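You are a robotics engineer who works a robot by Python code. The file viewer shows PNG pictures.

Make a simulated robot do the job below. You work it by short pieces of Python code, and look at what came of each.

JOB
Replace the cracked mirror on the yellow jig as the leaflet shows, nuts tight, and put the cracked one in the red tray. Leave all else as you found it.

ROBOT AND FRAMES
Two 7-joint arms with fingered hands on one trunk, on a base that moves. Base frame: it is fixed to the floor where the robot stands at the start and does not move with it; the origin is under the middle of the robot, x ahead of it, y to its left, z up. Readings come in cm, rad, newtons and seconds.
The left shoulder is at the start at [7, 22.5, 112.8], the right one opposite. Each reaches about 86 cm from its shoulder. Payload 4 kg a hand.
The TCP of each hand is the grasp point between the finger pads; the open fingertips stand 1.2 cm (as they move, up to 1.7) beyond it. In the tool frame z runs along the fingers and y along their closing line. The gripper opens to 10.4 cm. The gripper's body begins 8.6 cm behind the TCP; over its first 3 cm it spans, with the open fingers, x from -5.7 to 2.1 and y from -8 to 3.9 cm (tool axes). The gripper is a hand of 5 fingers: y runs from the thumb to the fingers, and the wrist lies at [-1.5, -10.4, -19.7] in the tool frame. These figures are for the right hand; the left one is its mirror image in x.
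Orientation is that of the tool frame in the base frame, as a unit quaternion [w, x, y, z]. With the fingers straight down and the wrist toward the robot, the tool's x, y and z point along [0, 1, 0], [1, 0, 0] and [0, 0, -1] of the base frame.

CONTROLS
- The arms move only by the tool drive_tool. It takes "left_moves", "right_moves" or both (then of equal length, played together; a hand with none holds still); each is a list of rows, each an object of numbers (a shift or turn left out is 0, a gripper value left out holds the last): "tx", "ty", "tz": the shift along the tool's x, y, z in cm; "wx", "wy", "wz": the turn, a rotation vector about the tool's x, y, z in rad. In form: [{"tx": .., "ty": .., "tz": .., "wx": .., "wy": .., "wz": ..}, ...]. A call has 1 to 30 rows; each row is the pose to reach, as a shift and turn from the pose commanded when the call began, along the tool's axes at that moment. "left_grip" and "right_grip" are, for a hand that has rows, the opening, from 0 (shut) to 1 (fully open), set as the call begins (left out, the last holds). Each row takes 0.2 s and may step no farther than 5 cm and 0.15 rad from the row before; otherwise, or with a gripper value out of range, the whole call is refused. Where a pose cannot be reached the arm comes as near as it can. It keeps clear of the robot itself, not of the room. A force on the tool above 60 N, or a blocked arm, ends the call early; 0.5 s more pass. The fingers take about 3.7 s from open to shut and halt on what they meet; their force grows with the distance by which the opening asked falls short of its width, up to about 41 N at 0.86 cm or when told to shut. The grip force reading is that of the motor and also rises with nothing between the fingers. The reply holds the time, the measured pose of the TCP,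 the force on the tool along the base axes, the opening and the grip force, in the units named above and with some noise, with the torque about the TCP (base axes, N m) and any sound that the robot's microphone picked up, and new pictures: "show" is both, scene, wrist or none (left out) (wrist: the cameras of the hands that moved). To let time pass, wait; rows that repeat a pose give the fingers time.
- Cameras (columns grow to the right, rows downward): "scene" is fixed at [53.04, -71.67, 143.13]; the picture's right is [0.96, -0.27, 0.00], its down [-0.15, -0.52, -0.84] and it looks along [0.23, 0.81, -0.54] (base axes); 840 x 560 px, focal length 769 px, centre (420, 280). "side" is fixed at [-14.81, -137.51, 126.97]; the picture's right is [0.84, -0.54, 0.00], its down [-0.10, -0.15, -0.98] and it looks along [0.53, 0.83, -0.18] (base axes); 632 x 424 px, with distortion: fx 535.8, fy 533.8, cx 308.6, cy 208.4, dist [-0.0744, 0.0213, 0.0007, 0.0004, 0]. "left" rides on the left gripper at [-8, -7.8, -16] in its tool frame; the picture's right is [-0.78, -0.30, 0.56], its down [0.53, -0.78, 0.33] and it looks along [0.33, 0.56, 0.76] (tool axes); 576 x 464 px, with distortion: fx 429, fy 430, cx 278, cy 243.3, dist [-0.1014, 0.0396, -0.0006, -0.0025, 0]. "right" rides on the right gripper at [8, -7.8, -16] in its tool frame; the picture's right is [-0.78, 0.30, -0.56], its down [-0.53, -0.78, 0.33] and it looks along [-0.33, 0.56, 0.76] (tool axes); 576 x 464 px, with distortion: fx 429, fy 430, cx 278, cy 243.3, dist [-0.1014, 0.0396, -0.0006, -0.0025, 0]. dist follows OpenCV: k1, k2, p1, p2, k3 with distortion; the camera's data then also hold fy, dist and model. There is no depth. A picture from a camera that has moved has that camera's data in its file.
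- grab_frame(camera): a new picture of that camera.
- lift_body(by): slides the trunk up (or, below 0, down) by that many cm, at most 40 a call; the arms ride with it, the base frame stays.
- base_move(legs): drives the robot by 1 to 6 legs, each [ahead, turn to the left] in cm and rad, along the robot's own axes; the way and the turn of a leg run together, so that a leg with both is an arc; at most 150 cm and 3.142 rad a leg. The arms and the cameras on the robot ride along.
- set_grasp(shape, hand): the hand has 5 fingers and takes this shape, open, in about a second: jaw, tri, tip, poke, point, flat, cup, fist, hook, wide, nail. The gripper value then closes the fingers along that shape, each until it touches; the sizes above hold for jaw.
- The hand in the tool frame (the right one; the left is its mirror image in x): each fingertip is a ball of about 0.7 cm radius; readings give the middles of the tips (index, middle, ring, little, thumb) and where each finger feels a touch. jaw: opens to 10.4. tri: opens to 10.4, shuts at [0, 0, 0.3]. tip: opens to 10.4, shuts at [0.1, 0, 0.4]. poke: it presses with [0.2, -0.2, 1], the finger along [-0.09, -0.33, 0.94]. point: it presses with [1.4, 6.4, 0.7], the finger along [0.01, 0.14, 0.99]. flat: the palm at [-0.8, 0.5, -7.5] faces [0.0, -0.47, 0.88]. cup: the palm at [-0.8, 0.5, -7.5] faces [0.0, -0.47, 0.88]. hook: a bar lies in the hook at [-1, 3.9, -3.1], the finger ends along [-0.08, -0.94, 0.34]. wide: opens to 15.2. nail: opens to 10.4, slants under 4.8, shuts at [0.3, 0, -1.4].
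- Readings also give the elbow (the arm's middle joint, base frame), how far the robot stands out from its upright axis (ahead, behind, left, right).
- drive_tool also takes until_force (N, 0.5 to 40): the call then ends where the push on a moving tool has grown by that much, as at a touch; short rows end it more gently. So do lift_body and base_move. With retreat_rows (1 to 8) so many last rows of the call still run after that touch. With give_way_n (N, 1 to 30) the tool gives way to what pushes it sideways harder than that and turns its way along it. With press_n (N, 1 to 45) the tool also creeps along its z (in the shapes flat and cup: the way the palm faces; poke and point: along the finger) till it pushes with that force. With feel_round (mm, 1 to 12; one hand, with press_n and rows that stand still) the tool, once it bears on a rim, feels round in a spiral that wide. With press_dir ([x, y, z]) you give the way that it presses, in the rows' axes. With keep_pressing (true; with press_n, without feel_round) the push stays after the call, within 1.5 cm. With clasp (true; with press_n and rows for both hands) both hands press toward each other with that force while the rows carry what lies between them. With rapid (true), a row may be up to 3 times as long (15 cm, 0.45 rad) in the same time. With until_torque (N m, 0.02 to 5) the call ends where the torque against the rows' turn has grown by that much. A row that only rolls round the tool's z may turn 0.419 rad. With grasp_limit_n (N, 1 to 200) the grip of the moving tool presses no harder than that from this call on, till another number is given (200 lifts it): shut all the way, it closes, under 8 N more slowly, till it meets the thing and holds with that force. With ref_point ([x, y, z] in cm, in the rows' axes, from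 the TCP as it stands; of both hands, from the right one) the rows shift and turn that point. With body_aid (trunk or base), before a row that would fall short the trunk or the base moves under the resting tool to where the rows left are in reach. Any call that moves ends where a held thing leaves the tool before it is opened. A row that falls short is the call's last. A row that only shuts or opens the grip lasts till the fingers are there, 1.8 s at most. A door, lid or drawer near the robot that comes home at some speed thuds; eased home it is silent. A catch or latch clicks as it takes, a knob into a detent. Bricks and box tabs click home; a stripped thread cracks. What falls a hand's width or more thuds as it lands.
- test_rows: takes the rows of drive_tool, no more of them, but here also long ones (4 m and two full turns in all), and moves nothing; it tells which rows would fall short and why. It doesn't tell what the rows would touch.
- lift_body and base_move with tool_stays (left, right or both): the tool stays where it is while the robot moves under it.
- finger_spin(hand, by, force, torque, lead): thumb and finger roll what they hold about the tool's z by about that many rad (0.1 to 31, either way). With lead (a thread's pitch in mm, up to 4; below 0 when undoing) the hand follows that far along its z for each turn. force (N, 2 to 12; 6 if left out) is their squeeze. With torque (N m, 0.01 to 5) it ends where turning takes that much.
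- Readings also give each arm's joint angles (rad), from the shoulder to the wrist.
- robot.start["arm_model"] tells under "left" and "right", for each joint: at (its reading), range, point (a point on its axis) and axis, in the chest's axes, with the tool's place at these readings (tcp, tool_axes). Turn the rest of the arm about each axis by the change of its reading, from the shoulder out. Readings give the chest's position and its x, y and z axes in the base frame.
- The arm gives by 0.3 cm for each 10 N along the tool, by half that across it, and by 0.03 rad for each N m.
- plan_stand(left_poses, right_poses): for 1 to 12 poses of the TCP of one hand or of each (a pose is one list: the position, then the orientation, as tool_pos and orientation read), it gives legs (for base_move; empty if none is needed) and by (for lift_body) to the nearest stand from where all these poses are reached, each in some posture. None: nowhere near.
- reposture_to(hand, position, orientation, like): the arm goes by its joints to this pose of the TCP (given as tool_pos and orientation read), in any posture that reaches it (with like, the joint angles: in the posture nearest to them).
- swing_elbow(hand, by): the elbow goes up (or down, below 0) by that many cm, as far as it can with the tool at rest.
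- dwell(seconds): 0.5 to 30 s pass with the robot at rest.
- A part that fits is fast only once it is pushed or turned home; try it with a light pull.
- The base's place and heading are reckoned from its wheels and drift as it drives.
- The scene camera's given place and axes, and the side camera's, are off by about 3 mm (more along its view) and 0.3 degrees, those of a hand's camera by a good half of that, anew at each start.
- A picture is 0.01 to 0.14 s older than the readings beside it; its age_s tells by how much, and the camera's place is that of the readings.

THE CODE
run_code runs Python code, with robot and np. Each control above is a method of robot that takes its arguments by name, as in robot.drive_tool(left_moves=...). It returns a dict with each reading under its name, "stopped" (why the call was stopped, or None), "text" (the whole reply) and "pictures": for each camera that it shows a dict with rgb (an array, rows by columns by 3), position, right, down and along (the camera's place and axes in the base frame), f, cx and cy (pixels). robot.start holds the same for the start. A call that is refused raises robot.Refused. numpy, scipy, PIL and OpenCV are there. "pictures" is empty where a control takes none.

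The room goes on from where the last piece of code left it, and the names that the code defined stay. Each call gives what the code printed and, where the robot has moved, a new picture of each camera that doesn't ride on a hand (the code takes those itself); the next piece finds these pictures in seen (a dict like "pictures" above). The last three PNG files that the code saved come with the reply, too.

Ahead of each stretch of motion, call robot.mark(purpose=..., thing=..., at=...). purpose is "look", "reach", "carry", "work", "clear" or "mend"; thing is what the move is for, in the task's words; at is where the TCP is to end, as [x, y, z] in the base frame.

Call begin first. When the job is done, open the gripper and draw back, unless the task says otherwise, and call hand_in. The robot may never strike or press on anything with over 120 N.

Request:
begin()

```text
The code runs in /workdir/runs/start0.
t: 0.0
left_tool_pos: [54.62, 18.45, 108.5]
left_orientation: [-0.001, 0.707, 0.707, 0.001]
left_force: [0.1, 0.2, -0.4]
left_ft_torque: [-0.04, 0.02, 0.05]
left_gripper_width: 10.36
left_grasp_force: 0.0
left_shape: jaw
left_fingertips: [[-0.55, 5.86, 0.3], [1.12, 5.93, 0.49], [2.79, 5.91, -0.03], [4.24, 5.71, -1.92], [0.02, -5.95, 0.26]]
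left_joint angles: [1.271, 0.567, -0.634, 1.906, 0.881, -2.011, 0.799]
left_elbow: [34.73, 39.31, 106.01]
right_tool_pos: [49.95, -35.08, 107.65]
right_orientation: [0.0, 0.706, 0.708, 0.001]
right_force: [0.5, -0.2, -0.3]
right_ft_torque: [-0.02, -0.03, 0.01]
right_gripper_width: 10.36
right_grasp_force: 0.0
right_shape: jaw
right_fingertips: [[0.53, 5.81, 0.24], [-1.17, 5.91, 0.41], [-2.82, 5.9, 0.02], [-4.33, 5.72, -1.93], [-0.03, -5.96, 0.11]]
right_joint angles: [-0.183, 2.089, 0.346, 1.986, 1.703, -0.942, 0.672]
right_elbow: [12.28, -50.73, 128.71]
trunk travel left (down, up): [-62.3, 31.7]
robot x, y, heading: [0.07, -0.04, -0.002]
stands out: [62.3, 27.0, 47.1, 58.8]
chest position: [0.1, -0.05, 112.78]
chest axes: [[1.0, 0.0, -0.0002], [0.0, 1.0, 0.0001], [0.0002, -0.0001, 1.0]]
at 0 s; pictures: scene, side
```

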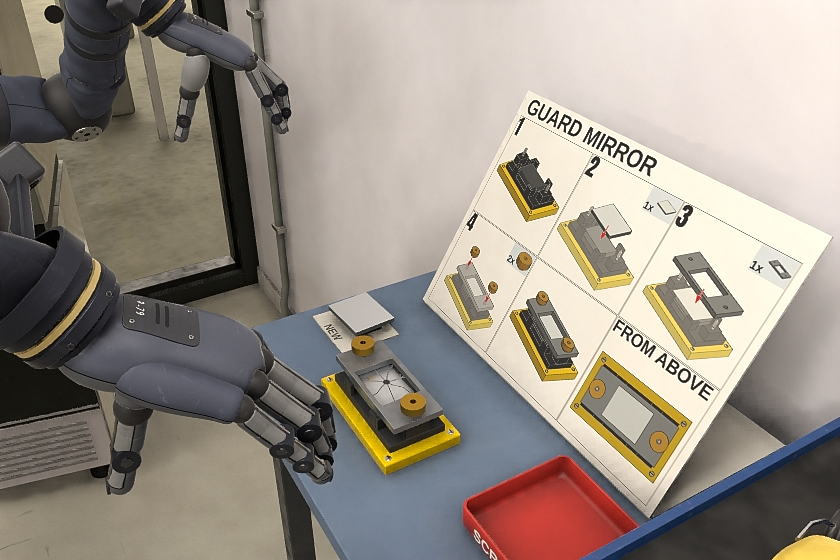

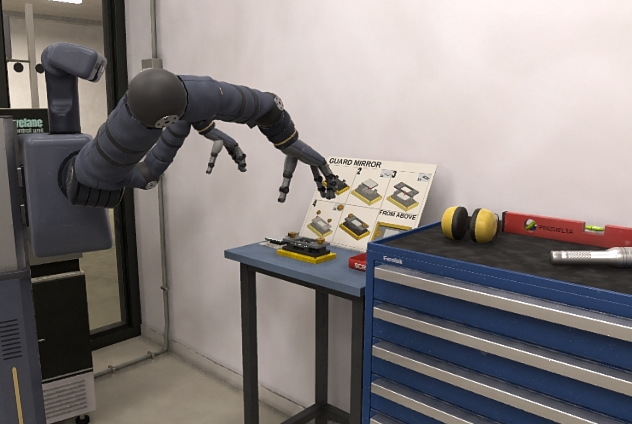

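```python
from PIL import Image
import cv2, os
print(robot.start.keys())
P={}
for c in ['scene','side','left','right']:
    r=robot.grab_frame(camera=c)
    p=r['pictures'][c]; P[c]=p
    print(c,{k:v for k,v in p.items() if k!='rgb'})
    Image.fromarray(p['rgb']).save(f'{c}0.png')
def crop(p,box,s,name):
    im=Image.fromarray(p['rgb'] if isinstance(p,dict) else p).crop(box)
    im=im.resize((int(im.width*s),int(im.height*s)),Image.BICUBIC); im.save(name)
crop(P['scene'],(410,80,840,530),2.6,'a.png')
crop(P['scene'],(300,280,480,490),5,'b.png')
print(robot.start['arm_model'])
```

```text
dict_keys(['stopped', 'text', 't', 'left_tool_pos', 'left_orientation', 'left_force', 'left_ft_torque', 'left_gripper_width', 'left_grasp_force', 'left_shape', 'left_fingertips', 'left_joint angles', 'left_elbow', 'right_tool_pos', 'right_orientation', 'right_force', 'right_ft_torque', 'right_gripper_width', 'right_grasp_force', 'right_shape', 'right_fingertips', 'right_joint angles', 'right_elbow', 'trunk travel left (down, up)', 'robot x, y, heading', 'stands out', 'chest position', 'chest axes', 'pictures', 'arm_model'])
scene {'position': array([ 53.04, -71.67, 143.13]), 'right': array([ 0.9623, -0.2719,  0.    ]), 'down': array([-0.1479, -0.5235, -0.8391]), 'along': array([ 0.2282,  0.8075, -0.544 ]), 'f': 769.3, 'cx': 420.0, 'cy': 280.0, 'age_s': 0.046}
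side {'position': array([ -14.81, -137.51,  126.97]), 'right': array([ 0.8415, -0.5402,  0.    ]), 'down': array([-0.096 , -0.1495, -0.9841]), 'along': array([ 0.5316,  0.8281, -0.1777]), 'f': 535.8, 'cx': 308.6, 'cy': 208.4, 'fy': 533.8, 'dist': array([-0.0744,  0.0213,  0.0007,  0.0004,  0.    ]), 'model': 'radial', 'age_s': 0.05}
left {'position': array([ 46.9 ,  10.46, 124.37]), 'right': array([-0.2962, -0.7758, -0.557 ]), 'down': array([-0.7774,  0.5347, -0.3315]), 'along': array([ 0.555 ,  0.3349, -0.7615]), 'f': 429.0, 'cx': 278.0, 'cy': 243.3, 'fy': 430.0, 'dist': array([-0.1014,  0.0396, -0.0006, -0.0025,  0.    ]), 'model': 'radial', 'age_s': 0.031}
right {'position': array([ 42.18, -27.1 , 123.57]), 'right': array([ 0.2972, -0.7757,  0.5568]), 'down': array([-0.776 , -0.536 , -0.3325]), 'along': array([ 0.5564, -0.3332, -0.7612]), 'f': 429.0, 'cx': 278.0, 'cy': 243.3, 'fy': 430.0, 'dist': array([-0.1014,  0.0396, -0.0006, -0.0025,  0.    ]), 'model': 'radial', 'age_s': 0.045}
{'left': {'at': [1.27077, 0.56793, -0.63408, 1.9052, 0.88122, -2.0101, 0.79866], 'range': [[-1.15192, 2.96706], [-0.40143, 2.56563], [-2.56563, 2.56563], [0.03491, 2.51327], [-2.86234, 2.86234], [-2.00713, 2.00713], [-3.00197, 3.00197]], 'point': [[6.98, 15.51, 0.01], [6.98, 22.51, 0.01], [14.95, 27.83, -2.46], [34.64, 39.26, -6.86], [38.98, 33.52, 0.25], [44.21, 19.85, 15.43], [47.52, 19.85, 11.04]], 'axis': [[0.0, -1.0, 0.0001], [0.2954, 0.0001, 0.9554], [-0.8054, -0.5379, 0.249], [0.239, -0.6792, -0.694], [-0.2481, 0.6483, -0.7199], [-0.5722, -0.6977, -0.4311], [-0.602, 0.0003, 0.7985]], 'slides': [False, False, False, False, False, False, False], 'tcp': [54.66, 18.34, -4.29], 'tool_axes': [[0.0002, 1.0, -0.0003], [1.0, -0.0002, 0.0002], [0.0002, -0.0003, -1.0]]}, 'right': {'at': [-0.18378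, 2.08916, 0.34592, 1.98653, 1.70379, -0.94195, 0.6723], 'range': [[-1.15192, 2.96706], [-0.40143, 2.56563], [-2.56563, 2.56563], [0.03491, 2.51327], [-2.86234, 2.86234], [-2.00713, 2.00713], [-3.00197, 3.00197]], 'point': [[6.98, -15.49, 0.01], [6.98, -22.49, 0.01], [7.88, -31.09, 4.83], [11.92, -50.82, 16.32], [21.4, -47.27, 16.43], [39.5, -36.63, 14.55], [42.81, -36.63, 10.16]], 'axis': [[0.0, -1.0, 0.0001], [-0.9832, 0.0, 0.1825], [0.0904, -0.8686, 0.4872], [-0.1843, 0.4662, 0.8653], [0.8588, 0.5045, -0.089], [0.4982, -0.7821, 0.3743], [0.6016, 0.001, -0.7988]], 'slides': [False, False, False, False, False, False, False], 'tcp': [49.94, -35.11, -5.17], 'tool_axes': [[-0.001, 1.0, 0.0006], [1.0, 0.001, -0.0002], [-0.0002, 0.0006, -1.0]]}}
at 0 s; pictures: right0.png, a.png, b.png
```

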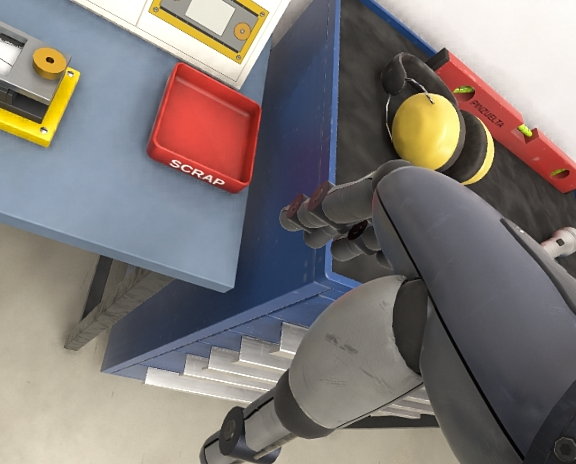

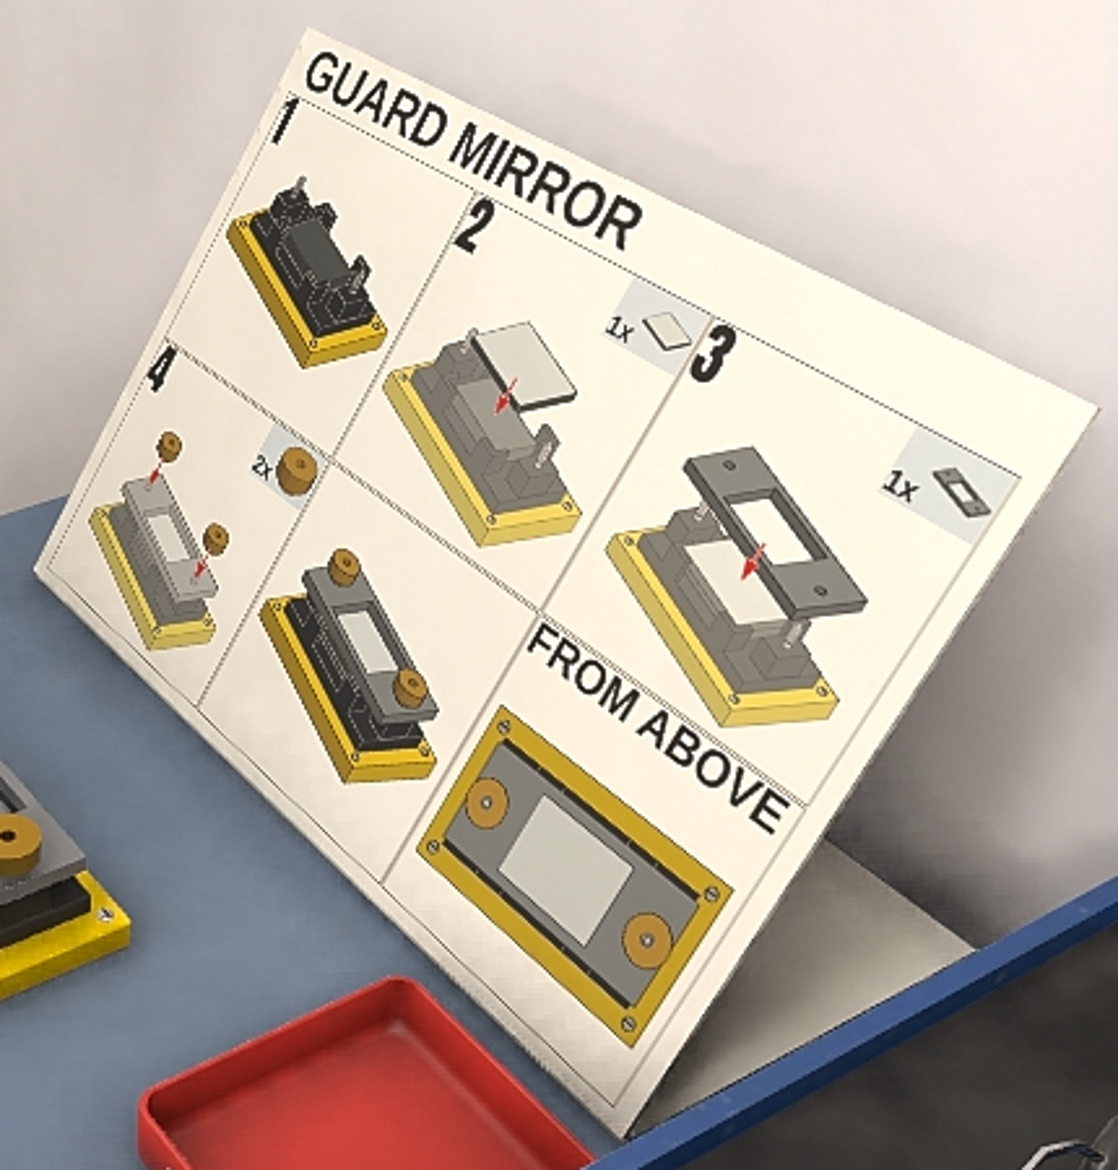

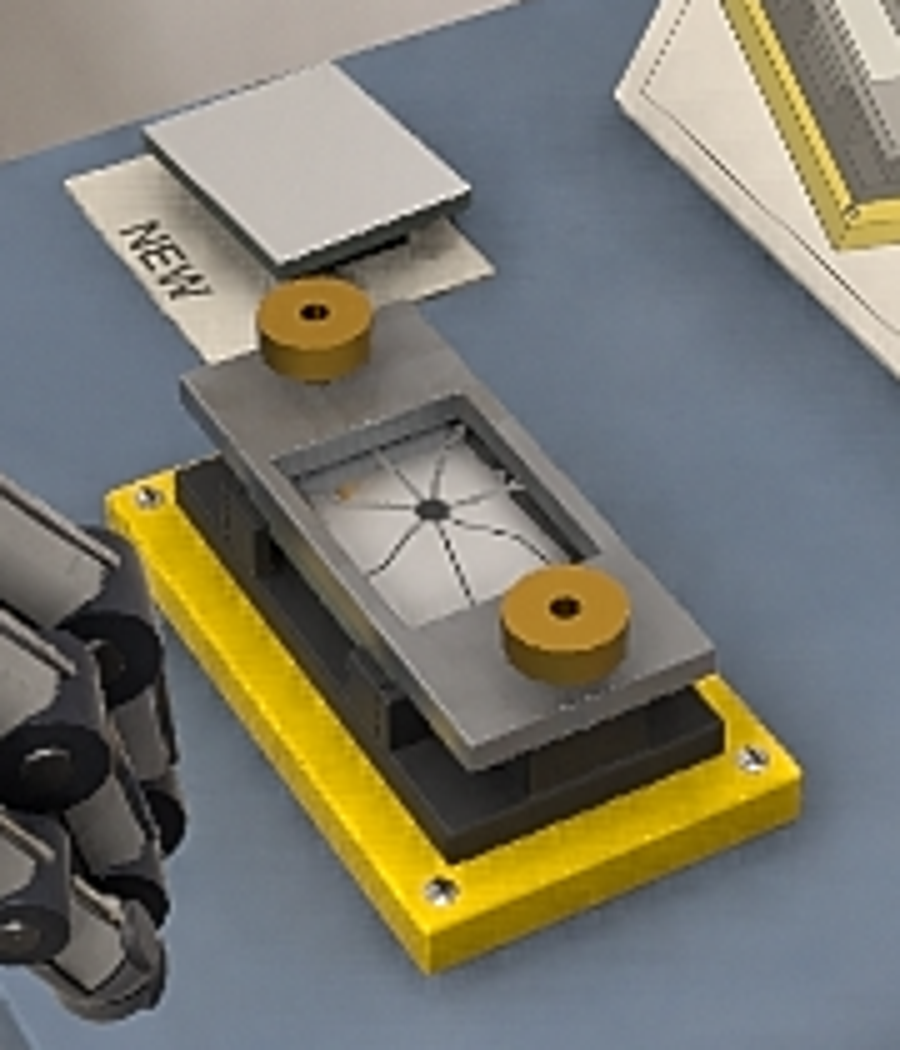

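View /workdir/runs/start0/left0.png

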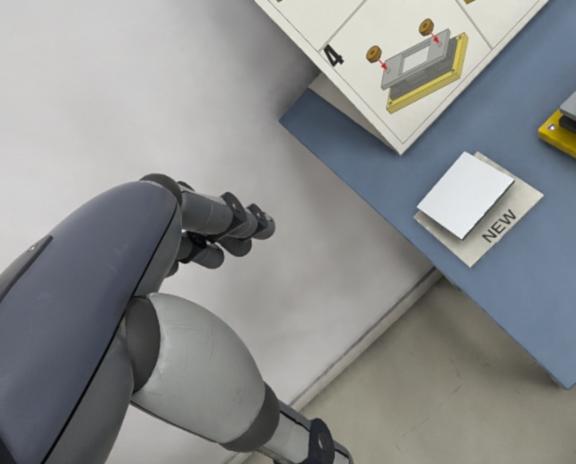

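```python
def avg(c,n=8):
    ps=[robot.grab_frame(camera=c)['pictures'][c] for i in range(n)]
    p=dict(ps[-1]); p['rgb']=np.clip(np.mean([q['rgb'].astype(float) for q in ps],0)+.5,0,255).astype(np.uint8)
    for k in ['position','right','down','along']: p[k]=np.mean([q[k] for q in ps],0)
    return p
for c in P: P[c]=avg(c)
crop(P['scene'],(485,135,645,300),7,'a.png')
crop(P['side'],(215,210,395,300),7,'b.png')
crop(P['left'],(276,0,576,280),4,'c.png')
```

```text
at 0 s; pictures: a.png, b.png, c.png
```

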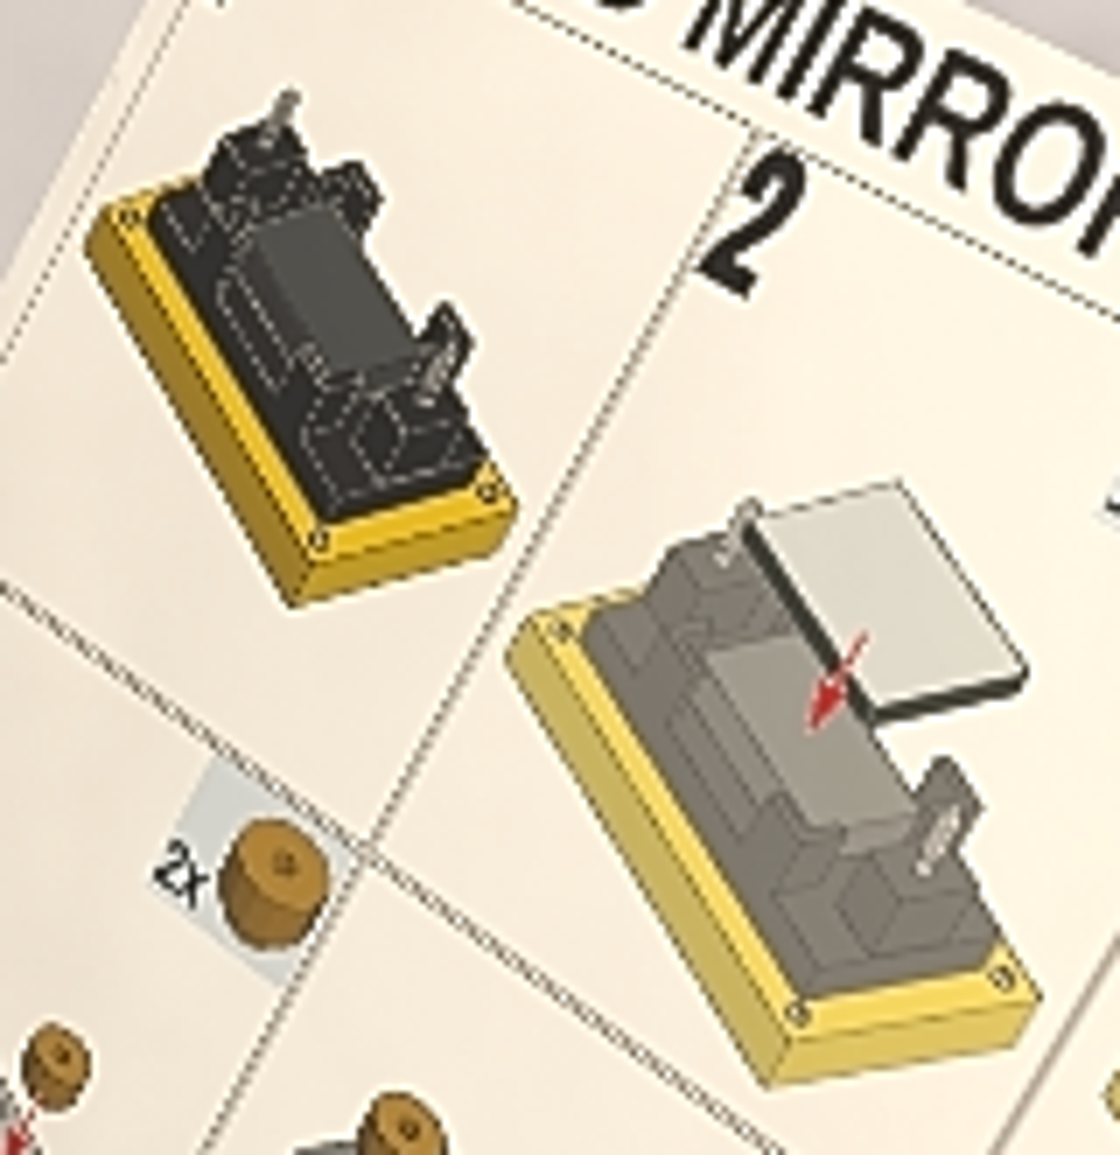

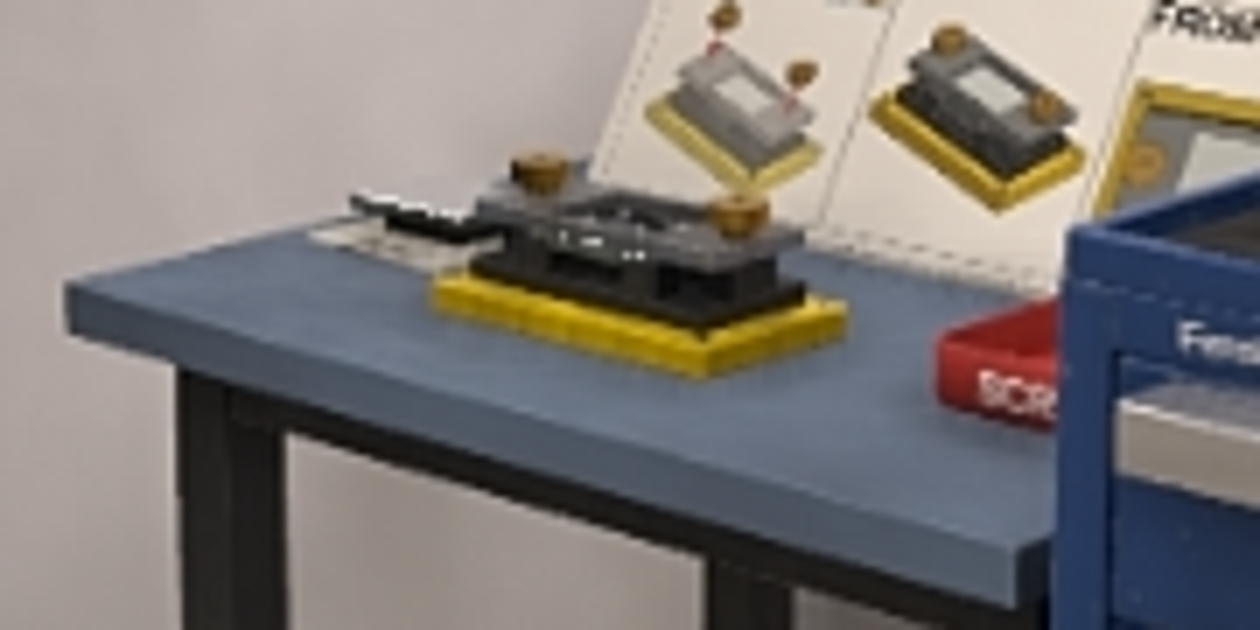

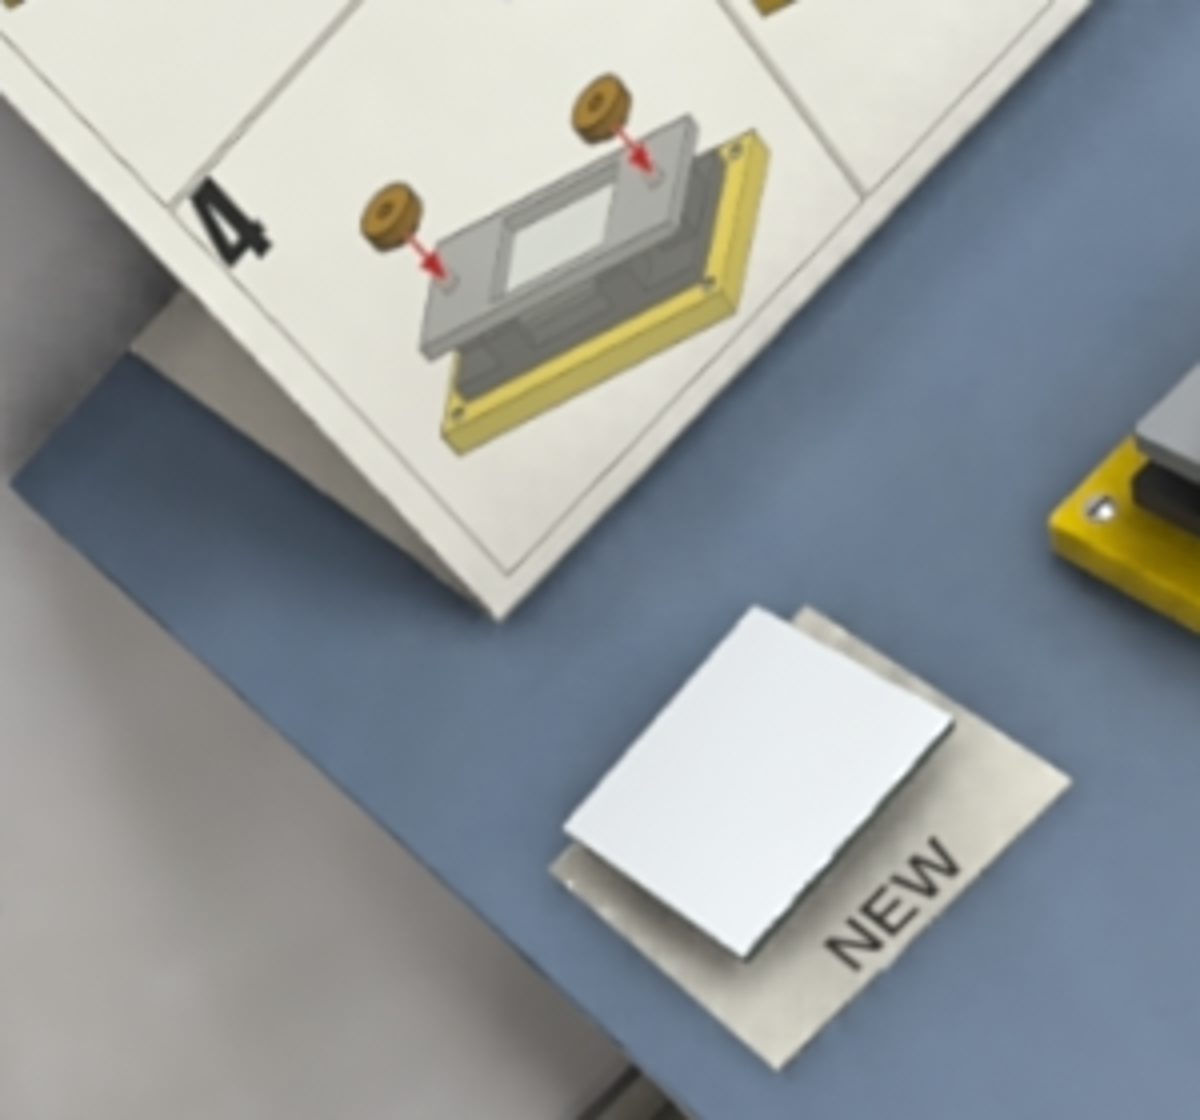

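```python
from PIL import ImageDraw
from scipy.spatial.transform import Rotation as Rot
from scipy.optimize import least_squares
np.set_printoptions(precision=3,suppress=True,linewidth=150)
def Kof(p): return np.array([[p['f'],0,p['cx']],[0,p.get('fy',p['f']),p['cy']],[0,0,1.]])
def Dof(p): return np.array(p.get('dist',np.zeros(5)),float)
def Rof(p):
    M=np.array([p['right'],p['down'],p['along']],float); u,s,vt=np.linalg.svd(M); return u@vt
def proj(p,X):
    X=np.atleast_2d(np.array(X,float)); c=(X-p['position'])@Rof(p).T
    x=c[:,0]/c[:,2]; y=c[:,1]/c[:,2]; k1,k2,p1,p2,k3=Dof(p); r2=x*x+y*y
    g=1+k1*r2+k2*r2**2+k3*r2**3
    xd=x*g+2*p1*x*y+p2*(r2+2*x*x); yd=y*g+p1*(r2+2*y*y)+2*p2*x*y
    K=Kof(p); return np.stack([K[0,0]*xd+K[0,2],K[1,1]*yd+K[1,2]],1)
def ray(p,uv):
    n=cv2.undistortPointsIter(np.array([[uv]],float),Kof(p),Dof(p),None,None,(3,50,1e-10))[0,0]
    d=Rof(p).T@np.array([n[0],n[1],1]); return d/np.linalg.norm(d)
def onz(p,uv,z):
    d=ray(p,uv); o=np.array(p['position']); return o+d*(z-o[2])/d[2]
def tri(obs):
    A=np.zeros((3,3));b=np.zeros(3)
    for p,uv in obs:
        d=ray(p,uv);M=np.eye(3)-np.outer(d,d);A+=M;b+=M@p['position']
    X=np.linalg.solve(A,b)
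    X=least_squares(lambda X:np.concatenate([proj(p,X)[0]-uv for p,uv in obs]),X).x
    return X,np.round([proj(p,X)[0]-uv for p,uv in obs],1).tolist()
# pixel convention: coordinate u is continuous; pixel i spans [i,i+1) (PC=0) 
def gcrop(p,box,s,name,step=10,pts=None,lines=None,gain=1.0,gamma=1.0):
    a=p['rgb'].astype(float)/255; a=np.clip(gain*a**gamma,0,1)
    im=Image.fromarray((a*255).astype(np.uint8)).crop(box); im=im.resize((int(im.width*s),int(im.height*s)),Image.BICUBIC)
    d=ImageDraw.Draw(im)
    if step:
        us=range((box[0]//step+1)*step,box[2],step); vs=range((box[1]//step+1)*step,box[3],step)
        for u in us: d.text(((u-box[0])*s-8,0),str(u),fill=(255,0,255))
        for v in vs: d.text((0,(v-box[1])*s-5),str(v),fill=(255,0,255))
        for u in us:
            for v in vs:
                x,y=(u-box[0])*s,(v-box[1])*s; d.line([x-2,y,x+2,y],fill=(255,0,255)); d.line([x,y-2,x,y+2],fill=(255,0,255))
    if pts is not None:
        for u,v in proj(p,pts):
            x,y=(u-box[0])*s,(v-box[1])*s; d.ellipse([x-2,y-2,x+2,y+2],fill=(255,0,0))
    if lines is not None:
        for L in lines:
            q=(proj(p,L)-box[:2])*s; d.line([tuple(x) for x in q],fill=(0,255,0))
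    im.save(name); return im
gcrop(P['scene'],(305,285,470,480),6,'a.png')
gcrop(P['right'],(0,10,110,160),8,'b.png')
gcrop(P['side'],(255,220,345,275),12,'c.png',step=5)
```

```text
at 0 s; pictures: a.png, b.png, c.png
```

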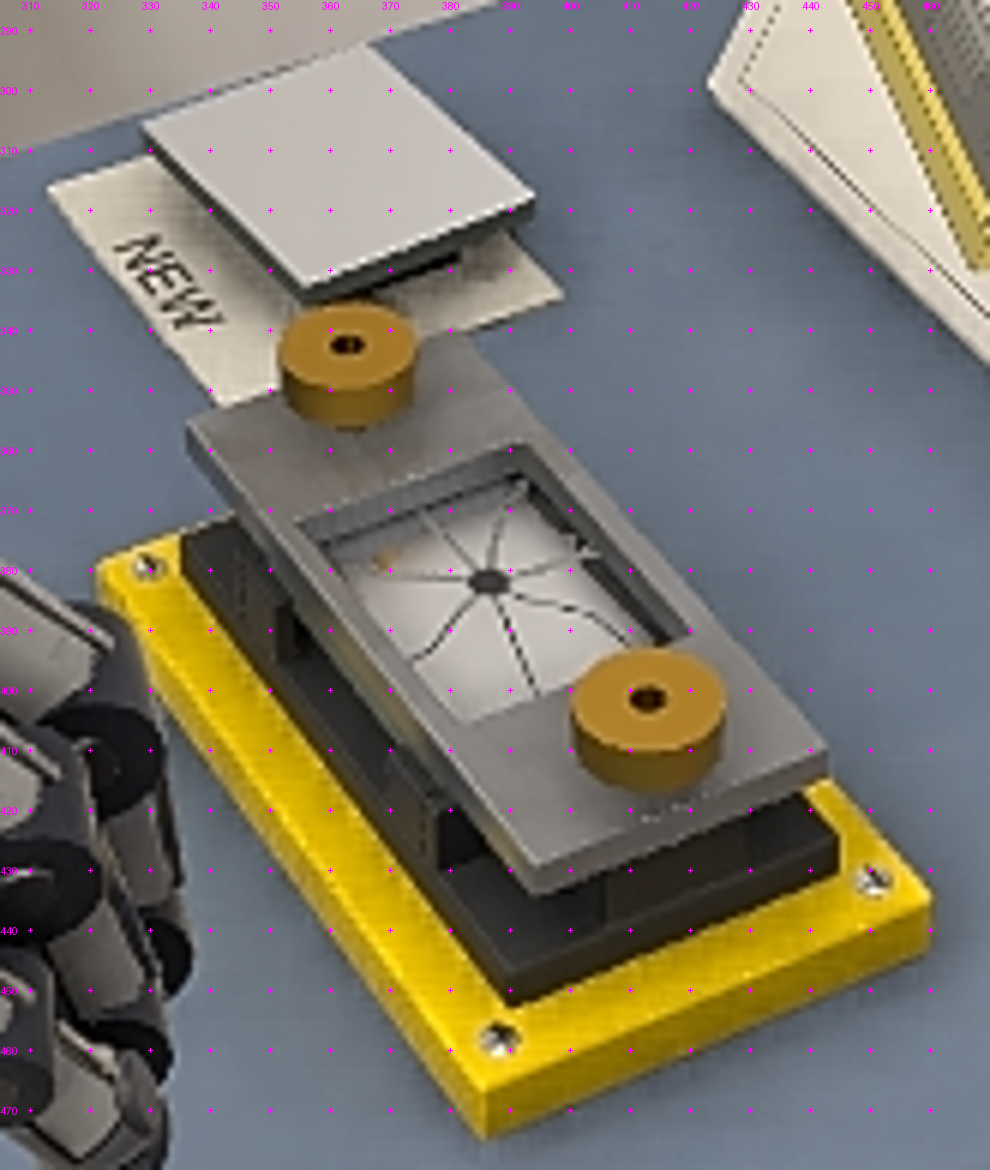

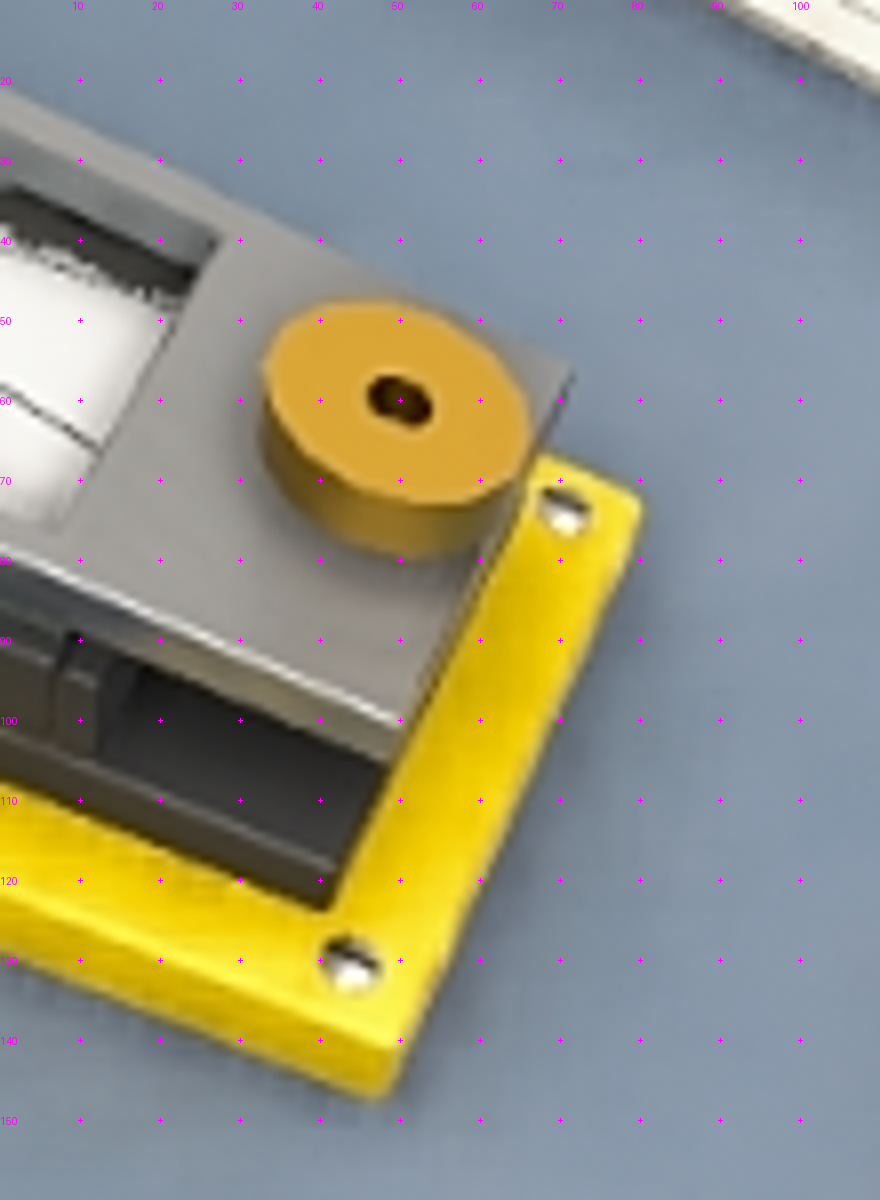

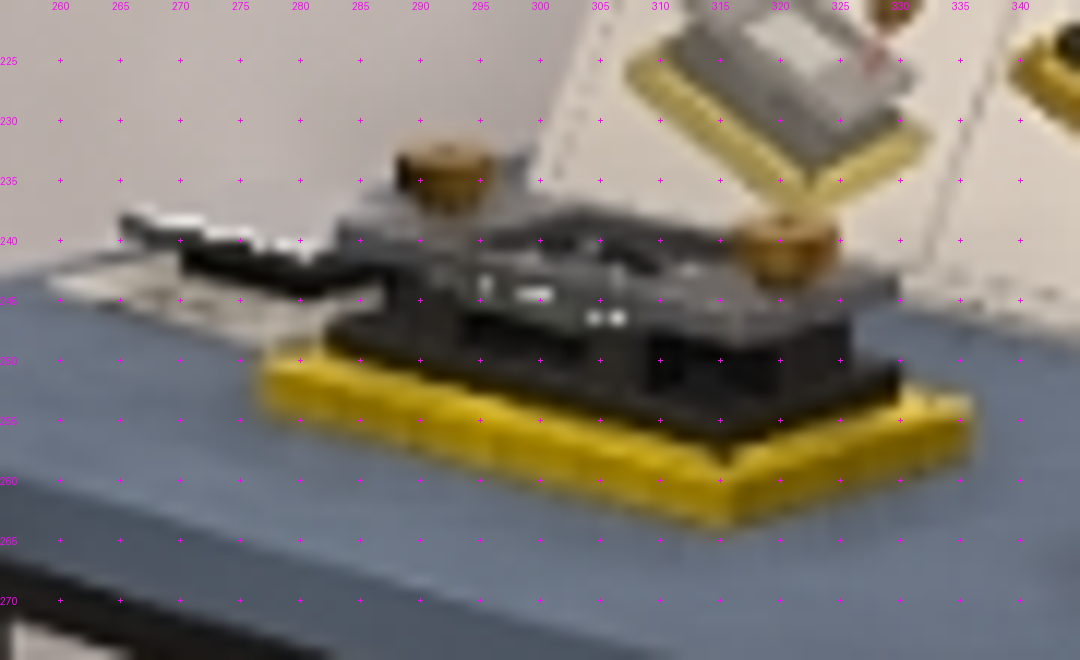

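```python
S,Sd,L,Rr=P['scene'],P['side'],P['left'],P['right']
sc=lambda x,y:(305+x/6,285+y/6)
rc=lambda x,y:(x/8,10+y/8)
sd=lambda x,y:(255+x/12,220+y/12)
lc=lambda x,y:(276+x/4,y/4)
OBS={
'nutR':[(S,sc(648,699)),(Rr,rc(399,401)),(Sd,sd(787,222))],
'nutL':[(S,sc(348,345)),(Sd,sd(447,150))],
'screwNR':[(S,sc(499,1039)),(Rr,rc(351,964))],
'screwFR':[(S,sc(873,881)),(Rr,rc(565,510))],
'screwNL':[(S,sc(148,567)),(L,lc(1100,509))],
'yNRtop':[(S,sc(484,1092)),(Rr,rc(396,1047)),(Sd,sd(728,482))],
'yNRbot':[(S,sc(486,1141)),(Rr,rc(384,1102)),(Sd,sd(728,532))],
'yFRtop':[(S,sc(932,899)),(Rr,rc(644,497)),(Sd,sd(974,402))],
'yNLtop':[(S,sc(95,566)),(L,lc(1049,520)),(Sd,sd(260,357))],
'frNR':[(S,sc(536,868)),(Rr,rc(402,724))],
'frFR':[(S,sc(828,749)),(Rr,rc(572,366))],
'frNL':[(S,sc(186,423)),(L,lc(1135,428))],
'winFR':[(S,sc(691,634)),(Rr,rc(222,238))],
'winNR':[(S,sc(467,722)),(Rr,rc(58,531))],
'mFL':[(S,sc(367,43)),(L,lc(563,828))],
'mFR':[(S,sc(535,195)),(L,lc(755,605))],
'mNR':[(S,sc(303,287)),(L,lc(952,718))],
'mNL':[(S,sc(142,126)),(L,lc(743,957))],
'cardNL':[(S,sc(46,189)),(L,lc(777,1071))],
'cardFR':[(S,sc(565,295)),(L,lc(806,605))],
'leafL':[(S,sc(706,86)),(L,lc(499,621))],
}
X={}
for k,o in OBS.items():
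    X[k],e=tri(o); print(k,X[k],e)
```

```text
nutR [ 68.151 -15.428  91.019] [[-0.5, -1.4], [0.2, 0.5], [1.7, 2.2]]
nutL [65.243 -5.085 91.318] [[-0.8, -0.6], [2.3, 1.5]]
screwNR [ 64.998 -17.679  86.022] [[0.3, -0.4], [-0.1, 0.4]]
screwFR [ 72.161 -15.86   86.086] [[0.3, -0.6], [-0.1, 0.6]]
screwNL [65.516 -1.668 86.132] [[30.5, -20.0], [17.3, 20.1]]
yNRtop [ 64.415 -18.653  86.042] [[-0.6, -1.2], [0.2, 0.4], [1.9, 2.0]]
yNRbot [ 64.399 -18.691  84.898] [[-0.7, -1.0], [0.2, 0.2], [1.9, 1.9]]
yFRtop [ 72.966 -16.468  86.188] [[-0.3, -1.8], [0.1, 1.0], [1.9, 2.0]]
yNLtop [65.249 -0.65  86.156] [[35.3, -24.9], [21.1, 26.1], [10.4, -2.1]]
frNR [ 65.829 -17.236  89.345] [[0.4, -0.7], [-0.1, 0.7]]
frFR [ 71.32  -15.791  89.356] [[0.5, -0.9], [-0.2, 0.9]]
frNL [65.519 -2.17  89.533] [[23.8, -16.6], [13.3, 15.0]]
winFR [ 69.853 -12.381  89.393] [[0.4, -0.7], [-0.1, 0.7]]
winNR [ 65.511 -13.485  89.271] [[0.0, -0.0], [-0.0, 0.0]]
mFL [69.021 11.943 86.021] [[-1.5, 1.3], [-1.0, -1.1]]
mFR [71.208  5.205 86.161] [[-1.2, 1.1], [-0.9, -0.9]]
mNR [65.825  3.424 86.133] [[-1.5, 1.1], [-0.9, -1.0]]
mNL [63.609 10.103 86.044] [[-2.0, 1.3], [-1.1, -1.2]]
cardNL [61.509 10.861 84.281] [[-2.0, 1.2], [-1.0, -1.2]]
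cardFR [71.524  4.007 84.34 ] [[-1.2, 1.0], [-0.9, -0.9]]
leafL [76.462 10.421 84.517] [[-1.1, 1.1], [-0.9, -0.9]]
at 0 s; pictures: none, as the robot has not moved
```

```python
src=np.float32([[410+307/2.6,80+27/2.6],[410+1100/2.6,80+408/2.6],[410+626/2.6,80+1139/2.6],[410+33/2.6,80+569/2.6]])-0.5
W,H=1800,1250
Hm=cv2.getPerspectiveTransform(src,np.float32([[0,0],[W,0],[W,H],[0,H]]))
im=cv2.warpPerspective(S['rgb'],Hm,(W,H),flags=cv2.INTER_CUBIC)
Image.fromarray(im).save('a.png')
gcrop(Rr,(100,0,360,310),3.5,'b.png',step=20)
gcrop(S,(240,260,840,560),2.5,'c.png',step=20)
print(robot.drive_tool.__doc__, robot.finger_spin.__doc__)
print([m for m in dir(robot) if not m.startswith('_')])
```

```text
None None
['Refused', 'start']
at 0 s; pictures: a.png, b.png, c.png
```

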